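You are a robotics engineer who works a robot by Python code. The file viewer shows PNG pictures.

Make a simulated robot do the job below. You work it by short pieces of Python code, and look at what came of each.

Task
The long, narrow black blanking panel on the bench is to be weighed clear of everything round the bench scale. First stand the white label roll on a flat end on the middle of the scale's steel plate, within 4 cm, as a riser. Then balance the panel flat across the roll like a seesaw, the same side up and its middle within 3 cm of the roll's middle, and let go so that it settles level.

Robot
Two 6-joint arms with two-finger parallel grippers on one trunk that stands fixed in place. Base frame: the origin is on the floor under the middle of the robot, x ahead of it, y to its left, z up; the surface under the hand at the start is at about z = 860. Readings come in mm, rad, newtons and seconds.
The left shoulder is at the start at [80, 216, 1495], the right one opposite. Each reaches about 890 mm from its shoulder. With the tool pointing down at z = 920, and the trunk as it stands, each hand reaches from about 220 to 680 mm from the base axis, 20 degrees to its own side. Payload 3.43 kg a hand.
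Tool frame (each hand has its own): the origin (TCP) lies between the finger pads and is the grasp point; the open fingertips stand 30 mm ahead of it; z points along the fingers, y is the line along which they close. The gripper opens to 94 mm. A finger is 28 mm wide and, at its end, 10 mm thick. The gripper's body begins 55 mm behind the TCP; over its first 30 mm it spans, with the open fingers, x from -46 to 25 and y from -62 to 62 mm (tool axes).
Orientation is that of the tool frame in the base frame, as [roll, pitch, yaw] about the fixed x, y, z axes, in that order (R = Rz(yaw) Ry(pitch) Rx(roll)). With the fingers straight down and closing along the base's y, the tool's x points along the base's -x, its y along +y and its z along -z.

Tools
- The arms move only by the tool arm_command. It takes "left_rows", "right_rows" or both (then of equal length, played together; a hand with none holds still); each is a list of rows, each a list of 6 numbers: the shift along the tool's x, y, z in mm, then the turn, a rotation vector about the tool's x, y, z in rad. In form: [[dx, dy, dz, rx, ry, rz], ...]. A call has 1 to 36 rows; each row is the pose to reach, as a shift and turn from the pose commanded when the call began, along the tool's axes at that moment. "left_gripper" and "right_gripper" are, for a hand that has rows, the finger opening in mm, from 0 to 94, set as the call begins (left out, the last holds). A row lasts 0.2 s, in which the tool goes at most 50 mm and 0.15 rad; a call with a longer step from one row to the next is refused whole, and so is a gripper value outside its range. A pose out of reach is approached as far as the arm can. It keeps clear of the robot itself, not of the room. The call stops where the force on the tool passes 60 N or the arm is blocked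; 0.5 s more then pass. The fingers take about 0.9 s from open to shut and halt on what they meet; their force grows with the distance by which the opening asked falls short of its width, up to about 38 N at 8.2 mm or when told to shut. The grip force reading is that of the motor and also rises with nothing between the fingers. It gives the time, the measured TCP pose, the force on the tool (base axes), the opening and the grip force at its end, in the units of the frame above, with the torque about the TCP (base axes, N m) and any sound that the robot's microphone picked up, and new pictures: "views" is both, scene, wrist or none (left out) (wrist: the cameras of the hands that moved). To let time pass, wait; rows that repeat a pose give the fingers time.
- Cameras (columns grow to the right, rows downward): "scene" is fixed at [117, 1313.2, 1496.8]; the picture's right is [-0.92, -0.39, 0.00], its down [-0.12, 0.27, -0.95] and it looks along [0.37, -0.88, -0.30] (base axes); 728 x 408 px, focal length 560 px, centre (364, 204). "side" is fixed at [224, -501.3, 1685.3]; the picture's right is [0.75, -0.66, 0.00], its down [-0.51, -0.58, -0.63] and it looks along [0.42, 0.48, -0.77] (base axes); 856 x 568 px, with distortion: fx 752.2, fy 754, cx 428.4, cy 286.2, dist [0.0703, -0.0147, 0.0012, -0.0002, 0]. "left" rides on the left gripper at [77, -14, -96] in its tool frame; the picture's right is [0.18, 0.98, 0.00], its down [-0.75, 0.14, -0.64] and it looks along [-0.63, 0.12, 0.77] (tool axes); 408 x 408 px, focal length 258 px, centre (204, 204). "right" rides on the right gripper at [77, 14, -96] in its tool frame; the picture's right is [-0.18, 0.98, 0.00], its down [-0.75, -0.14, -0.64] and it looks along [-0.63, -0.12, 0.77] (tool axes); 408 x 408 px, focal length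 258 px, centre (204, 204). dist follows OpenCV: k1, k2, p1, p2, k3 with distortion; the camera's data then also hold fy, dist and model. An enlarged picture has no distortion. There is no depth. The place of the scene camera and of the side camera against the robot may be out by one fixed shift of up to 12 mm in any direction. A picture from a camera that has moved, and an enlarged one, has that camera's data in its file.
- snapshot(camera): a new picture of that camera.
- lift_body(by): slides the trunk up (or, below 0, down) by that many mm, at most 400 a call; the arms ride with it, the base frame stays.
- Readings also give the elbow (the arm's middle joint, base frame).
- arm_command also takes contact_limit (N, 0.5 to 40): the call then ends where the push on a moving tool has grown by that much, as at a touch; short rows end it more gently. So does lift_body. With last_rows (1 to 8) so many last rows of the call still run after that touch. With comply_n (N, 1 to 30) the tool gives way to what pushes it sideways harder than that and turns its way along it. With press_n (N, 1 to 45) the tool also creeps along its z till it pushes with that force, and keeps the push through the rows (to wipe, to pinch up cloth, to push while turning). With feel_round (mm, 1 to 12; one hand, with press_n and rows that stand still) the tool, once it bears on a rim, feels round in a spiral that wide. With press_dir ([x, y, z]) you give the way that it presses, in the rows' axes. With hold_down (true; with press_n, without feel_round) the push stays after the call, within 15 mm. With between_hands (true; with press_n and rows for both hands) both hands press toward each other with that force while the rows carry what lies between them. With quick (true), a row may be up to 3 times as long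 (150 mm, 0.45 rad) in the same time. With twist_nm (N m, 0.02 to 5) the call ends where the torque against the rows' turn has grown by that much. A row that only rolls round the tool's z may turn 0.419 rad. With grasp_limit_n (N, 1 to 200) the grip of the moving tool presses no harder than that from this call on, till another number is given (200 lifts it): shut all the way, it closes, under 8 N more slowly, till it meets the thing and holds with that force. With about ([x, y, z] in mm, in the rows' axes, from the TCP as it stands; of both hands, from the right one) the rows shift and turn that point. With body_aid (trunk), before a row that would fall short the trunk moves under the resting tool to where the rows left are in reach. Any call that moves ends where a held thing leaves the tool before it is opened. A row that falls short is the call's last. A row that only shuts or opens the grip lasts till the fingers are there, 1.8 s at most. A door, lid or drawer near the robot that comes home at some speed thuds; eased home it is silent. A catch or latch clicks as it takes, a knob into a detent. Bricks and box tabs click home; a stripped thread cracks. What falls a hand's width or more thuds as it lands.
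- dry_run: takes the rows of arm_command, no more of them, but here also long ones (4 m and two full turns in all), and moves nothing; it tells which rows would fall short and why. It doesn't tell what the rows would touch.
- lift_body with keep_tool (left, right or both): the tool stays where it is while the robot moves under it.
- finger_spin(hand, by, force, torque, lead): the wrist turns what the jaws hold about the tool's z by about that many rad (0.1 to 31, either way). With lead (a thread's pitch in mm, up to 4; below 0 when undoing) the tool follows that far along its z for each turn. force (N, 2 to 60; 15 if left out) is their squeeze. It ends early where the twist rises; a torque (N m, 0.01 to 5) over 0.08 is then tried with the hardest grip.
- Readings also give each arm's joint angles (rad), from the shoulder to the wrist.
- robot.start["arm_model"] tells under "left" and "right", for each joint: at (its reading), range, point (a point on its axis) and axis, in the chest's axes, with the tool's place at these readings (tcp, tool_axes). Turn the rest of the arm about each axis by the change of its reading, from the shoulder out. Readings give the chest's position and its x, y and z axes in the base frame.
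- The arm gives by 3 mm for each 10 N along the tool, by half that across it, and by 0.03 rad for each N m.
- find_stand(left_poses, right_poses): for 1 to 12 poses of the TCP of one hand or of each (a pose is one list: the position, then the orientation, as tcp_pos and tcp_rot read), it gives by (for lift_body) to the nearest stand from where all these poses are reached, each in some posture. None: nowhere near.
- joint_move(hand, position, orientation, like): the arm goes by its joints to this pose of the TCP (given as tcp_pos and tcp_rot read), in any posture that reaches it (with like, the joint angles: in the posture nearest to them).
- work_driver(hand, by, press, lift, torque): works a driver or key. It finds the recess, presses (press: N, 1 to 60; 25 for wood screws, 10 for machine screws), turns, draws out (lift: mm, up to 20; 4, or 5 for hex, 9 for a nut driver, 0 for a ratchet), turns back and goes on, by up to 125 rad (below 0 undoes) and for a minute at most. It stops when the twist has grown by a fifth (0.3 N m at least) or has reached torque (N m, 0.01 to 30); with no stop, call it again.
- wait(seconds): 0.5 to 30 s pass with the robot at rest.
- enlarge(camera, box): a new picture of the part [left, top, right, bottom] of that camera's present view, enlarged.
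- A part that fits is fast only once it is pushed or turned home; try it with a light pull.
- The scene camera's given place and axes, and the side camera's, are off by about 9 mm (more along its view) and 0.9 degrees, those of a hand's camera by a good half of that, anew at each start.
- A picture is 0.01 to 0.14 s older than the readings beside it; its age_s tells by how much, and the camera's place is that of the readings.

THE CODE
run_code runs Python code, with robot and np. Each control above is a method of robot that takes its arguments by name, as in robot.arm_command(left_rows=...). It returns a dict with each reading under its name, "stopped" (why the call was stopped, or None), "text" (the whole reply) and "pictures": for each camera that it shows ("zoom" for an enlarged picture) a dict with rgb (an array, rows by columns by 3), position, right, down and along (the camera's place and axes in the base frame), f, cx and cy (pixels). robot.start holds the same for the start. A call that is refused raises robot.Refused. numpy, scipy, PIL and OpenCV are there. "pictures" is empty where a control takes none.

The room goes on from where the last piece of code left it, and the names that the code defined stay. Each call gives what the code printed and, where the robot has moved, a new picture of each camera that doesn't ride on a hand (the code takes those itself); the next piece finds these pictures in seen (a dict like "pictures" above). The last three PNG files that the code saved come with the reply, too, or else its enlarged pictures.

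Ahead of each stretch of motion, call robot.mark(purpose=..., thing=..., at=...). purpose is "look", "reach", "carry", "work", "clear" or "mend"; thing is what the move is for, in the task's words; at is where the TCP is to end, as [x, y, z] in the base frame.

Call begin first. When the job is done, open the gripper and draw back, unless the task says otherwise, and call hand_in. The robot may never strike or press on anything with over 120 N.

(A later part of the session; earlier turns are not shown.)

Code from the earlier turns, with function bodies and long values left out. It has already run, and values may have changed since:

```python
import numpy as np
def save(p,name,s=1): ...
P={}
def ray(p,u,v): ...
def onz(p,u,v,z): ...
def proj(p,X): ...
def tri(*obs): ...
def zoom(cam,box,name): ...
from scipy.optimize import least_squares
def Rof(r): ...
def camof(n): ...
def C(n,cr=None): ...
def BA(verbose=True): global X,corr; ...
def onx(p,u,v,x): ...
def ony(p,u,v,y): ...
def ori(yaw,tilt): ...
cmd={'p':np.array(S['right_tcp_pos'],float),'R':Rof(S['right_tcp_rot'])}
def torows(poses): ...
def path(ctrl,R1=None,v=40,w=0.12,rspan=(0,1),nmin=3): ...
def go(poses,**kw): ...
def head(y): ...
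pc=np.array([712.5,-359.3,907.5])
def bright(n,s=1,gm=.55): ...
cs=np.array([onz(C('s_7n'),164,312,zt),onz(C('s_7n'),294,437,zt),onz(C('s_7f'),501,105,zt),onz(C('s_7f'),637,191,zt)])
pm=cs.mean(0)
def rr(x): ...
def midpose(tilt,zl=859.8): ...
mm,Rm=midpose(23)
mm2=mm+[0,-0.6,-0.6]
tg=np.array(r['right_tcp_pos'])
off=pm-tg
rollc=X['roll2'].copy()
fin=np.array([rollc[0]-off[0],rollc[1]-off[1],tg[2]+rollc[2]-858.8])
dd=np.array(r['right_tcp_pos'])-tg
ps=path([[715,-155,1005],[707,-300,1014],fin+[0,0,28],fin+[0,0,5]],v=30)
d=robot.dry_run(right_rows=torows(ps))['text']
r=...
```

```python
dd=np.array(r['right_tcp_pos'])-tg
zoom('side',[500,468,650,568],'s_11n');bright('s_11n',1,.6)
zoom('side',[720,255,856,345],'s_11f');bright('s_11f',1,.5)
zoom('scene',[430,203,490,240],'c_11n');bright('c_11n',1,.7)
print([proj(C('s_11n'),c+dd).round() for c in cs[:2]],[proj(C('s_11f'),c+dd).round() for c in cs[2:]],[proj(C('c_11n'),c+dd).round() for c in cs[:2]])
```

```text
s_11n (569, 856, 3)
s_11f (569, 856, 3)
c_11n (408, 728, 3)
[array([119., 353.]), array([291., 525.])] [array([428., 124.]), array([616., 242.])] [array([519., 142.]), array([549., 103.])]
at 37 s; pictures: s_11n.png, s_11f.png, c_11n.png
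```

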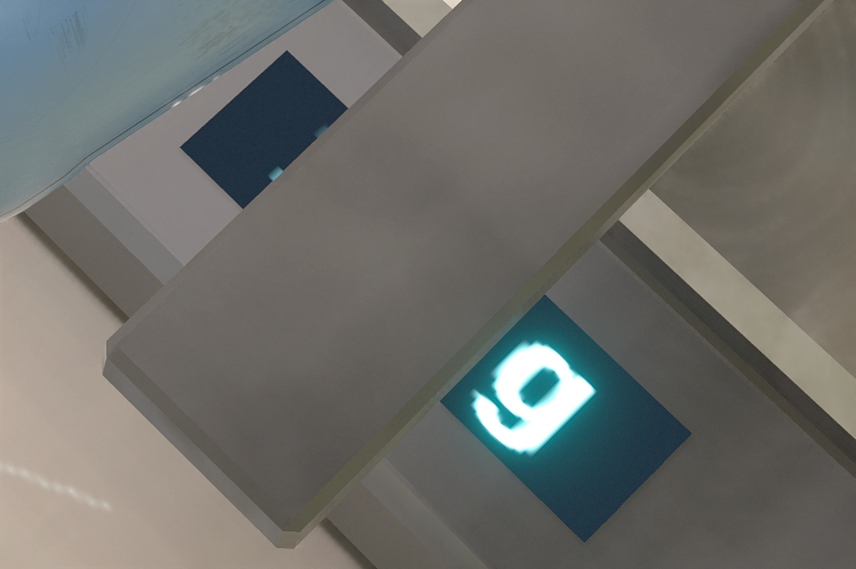

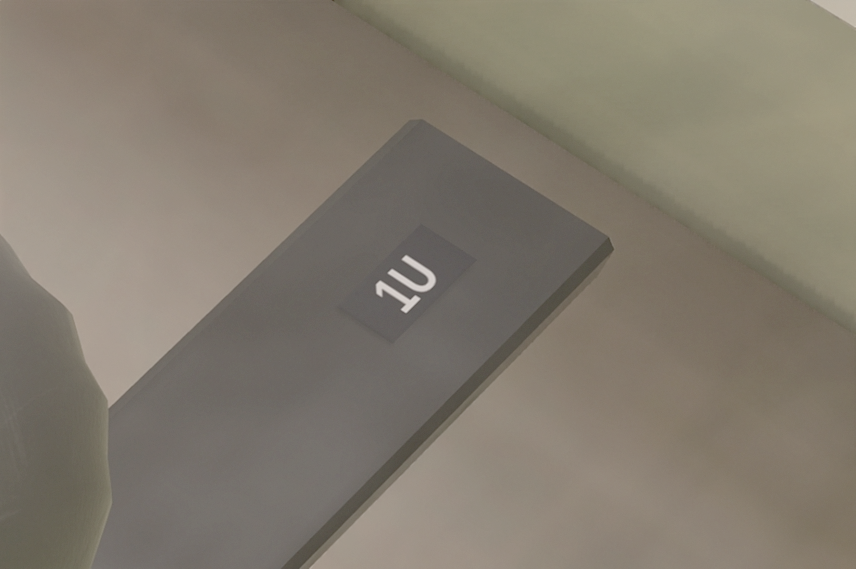

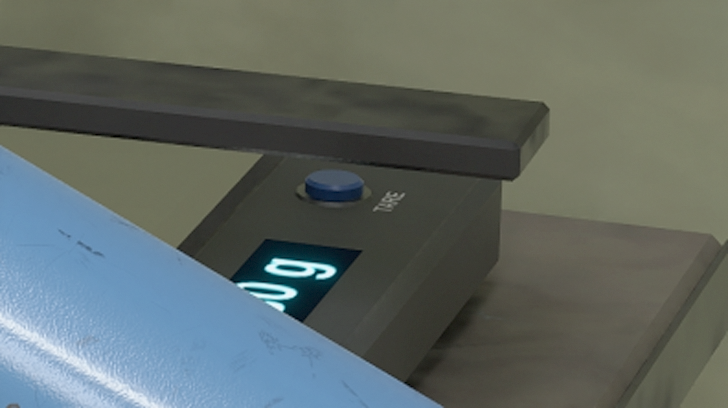

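```python
cmd['p']=np.array([fin[0],fin[1],983.3]);cmd['R']=Rm
robot.mark(purpose='clear',thing='black blanking panel',at=[float(fin[0]),float(fin[1]),983.3+145])
r=go([(cmd['p'],Rm)],right_gripper=76)
if r['right_finger_gap']>68:
    r=robot.lift_body(by=145);print(r['text'])
P['r12']=robot.snapshot(camera='right')['pictures']['right'];bright('r12',2,.7)
zoom('scene',[330,170,510,270],'c_12');bright('c_12',1,.7)
zoom('side',[440,260,856,568],'s_12');bright('s_12',1,.7)
```

```text
stopped None | t 37.9 rows 1 cmd [ 707.  -358.5  983.3] rot err deg [-0.09  0.14  0.16]
{'right_tcp_pos': [707.2, -358.3, 982.8], 'right_tcp_rot': [-3.14, 0.399, -3.124], 'right_force': [-0.1, -0.8, -0.1], 'right_mean force': [-0.27, 0.2, 0.02], 'right_ft_torque': [-0.01, 0.02, 0.02], 'right_finger_gap': 76.1, 'right_finger_force': 0.0, 'right_joint angles': [0.257, 0.682, 0.0, 1.257, 0.106, -1.553, -0.257], 'right_elbow': [328.0, -278.8, 1091.3], "right joints allow a turn about the tool's z of": [3.142, -2.618], 'trunk travel left (down, up)': [-682.0, 158.0], 'chest position': [0.2, -0.8, 1350.4]}
time_s: 40.3
left_tcp_pos: [554.0, 211.9, 1067.3]
left_tcp_rot: [-3.14, 0.001, 3.141]
left_force: [0.3, 0.1, 0.2]
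left_ft_torque: [0.0, -0.01, -0.02]
left_finger_gap: 94.0
left_finger_force: 0.1
left_joint angles: [-0.007, 0.382, 0.0, 1.627, 0.0, -2.007, 0.007]
left_elbow: [249.8, 212.7, 1170.4]
right_tcp_pos: [707.6, -358.8, 1127.1]
right_tcp_rot: [-3.14, 0.399, -3.124]
right_force: [-1.2, 0.2, -0.5]
right_ft_torque: [-0.03, 0.0, 0.0]
right_finger_gap: 76.1
right_finger_force: 0.2
right_joint angles: [0.257, 0.681, 0.0, 1.26, 0.106, -1.555, -0.257]
right_elbow: [328.9, -280.8, 1235.1]
trunk travel left (down, up): [-827.0, 13.0]
chest position: [-0.1, -0.2, 1494.5]
chest axes: [[1.0, 0.0, -0.0003], [0.0, 1.0, 0.0001], [0.0003, -0.0001, 1.0]]
c_12 (408, 728, 3)
s_12 (569, 856, 3)
at 40 s; pictures: scene, side, r12.png, c_12.png, s_12.png
```

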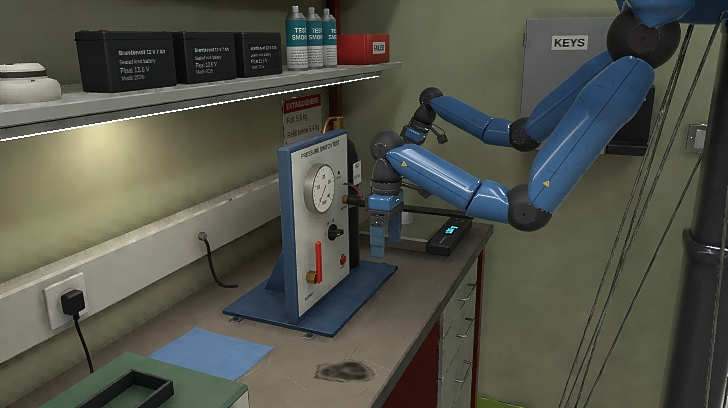

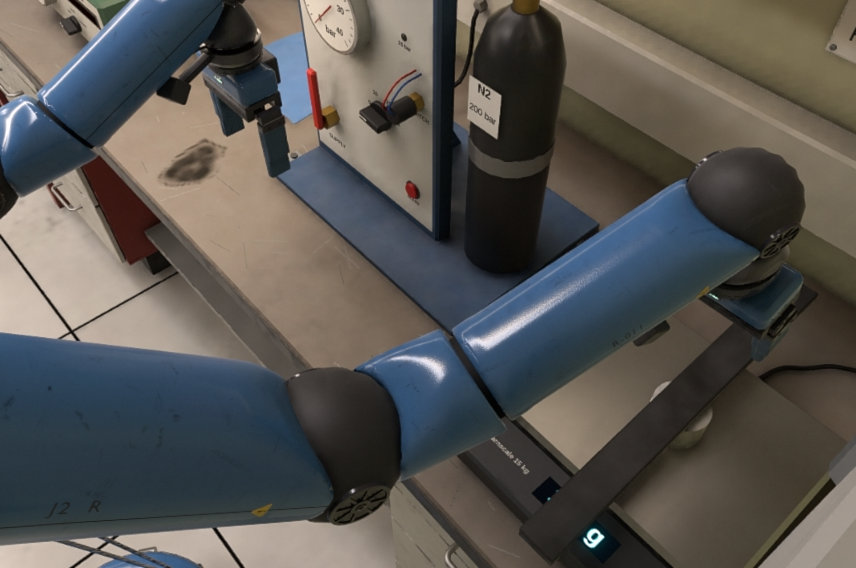

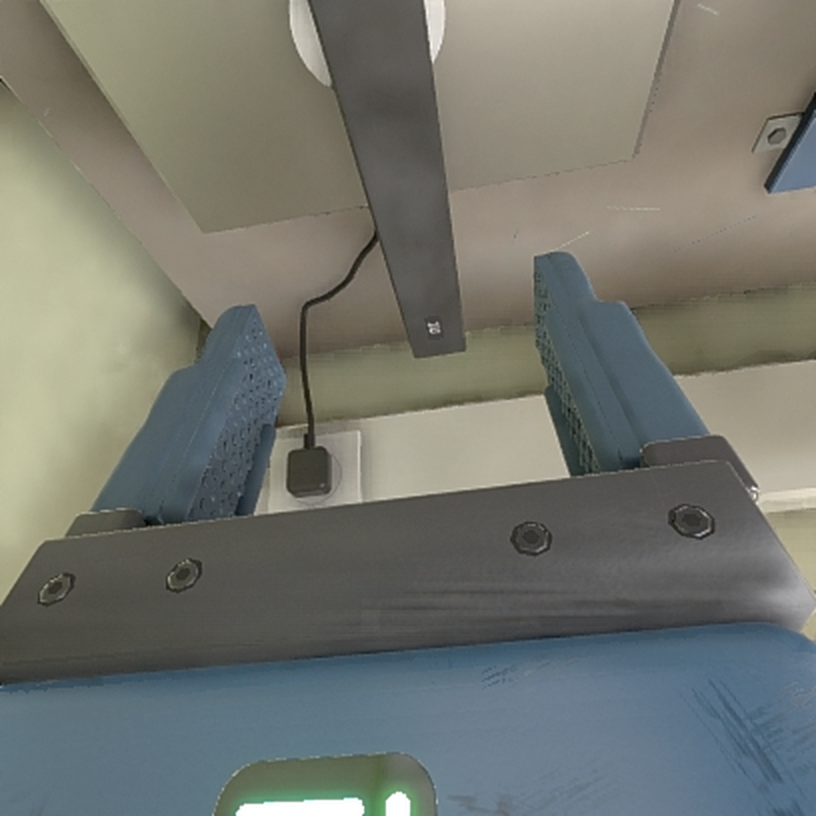

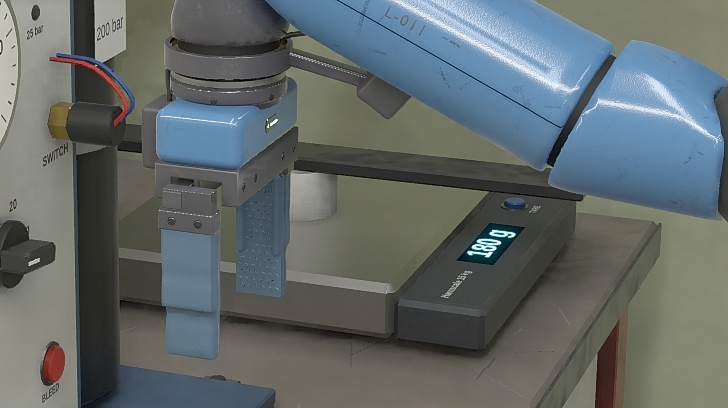

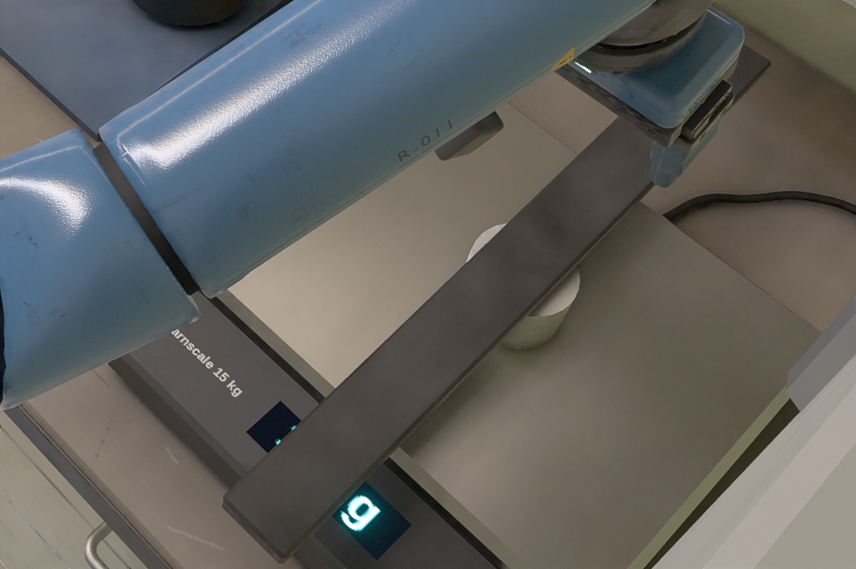

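```python
zt=959.6
nl=onz(C('s_12'),228,499,zt);nr=onz(C('s_12'),284,556,zt);fr=onz(C('s_12'),769,60,zt)
print(nl,nr,fr,'middle',(nl+fr)/2,'length',np.linalg.norm(fr-nr))
print('far right corner',tri((C('s_12'),769,60),(C('r12'),208.5,178.5)))
rim=np.array([onz(C('s_12'),u,v,947.8)[:2] for u,v in[(467,260),(478,238),(503,224),(579,268),(574,297),(553,313),(530,316)]])
o=least_squares(lambda c:np.linalg.norm(rim-c,axis=1)-32,[712,-359]);print('roll',o.x,o.fun.round(1),'plate',pc)
```

```text
[ 475.812 -342.961  959.6  ] [ 475.715 -382.699  959.6  ] [ 952.394 -373.297  959.6  ] middle [ 714.103 -358.129  959.6  ] length 476.7718319517518
far right corner (array([ 956.6, -372.3,  955.9]), [0.5, 0.5])
roll [ 712.624 -359.516] [ 1.2 -0.6 -0.5  0.8 -0.2 -0.4 -0.2] plate [ 712.5 -359.3  907.5]
at 40 s; pictures: none, as the robot has not moved
```

Request:
hand_in()

```text
Handed in.
```

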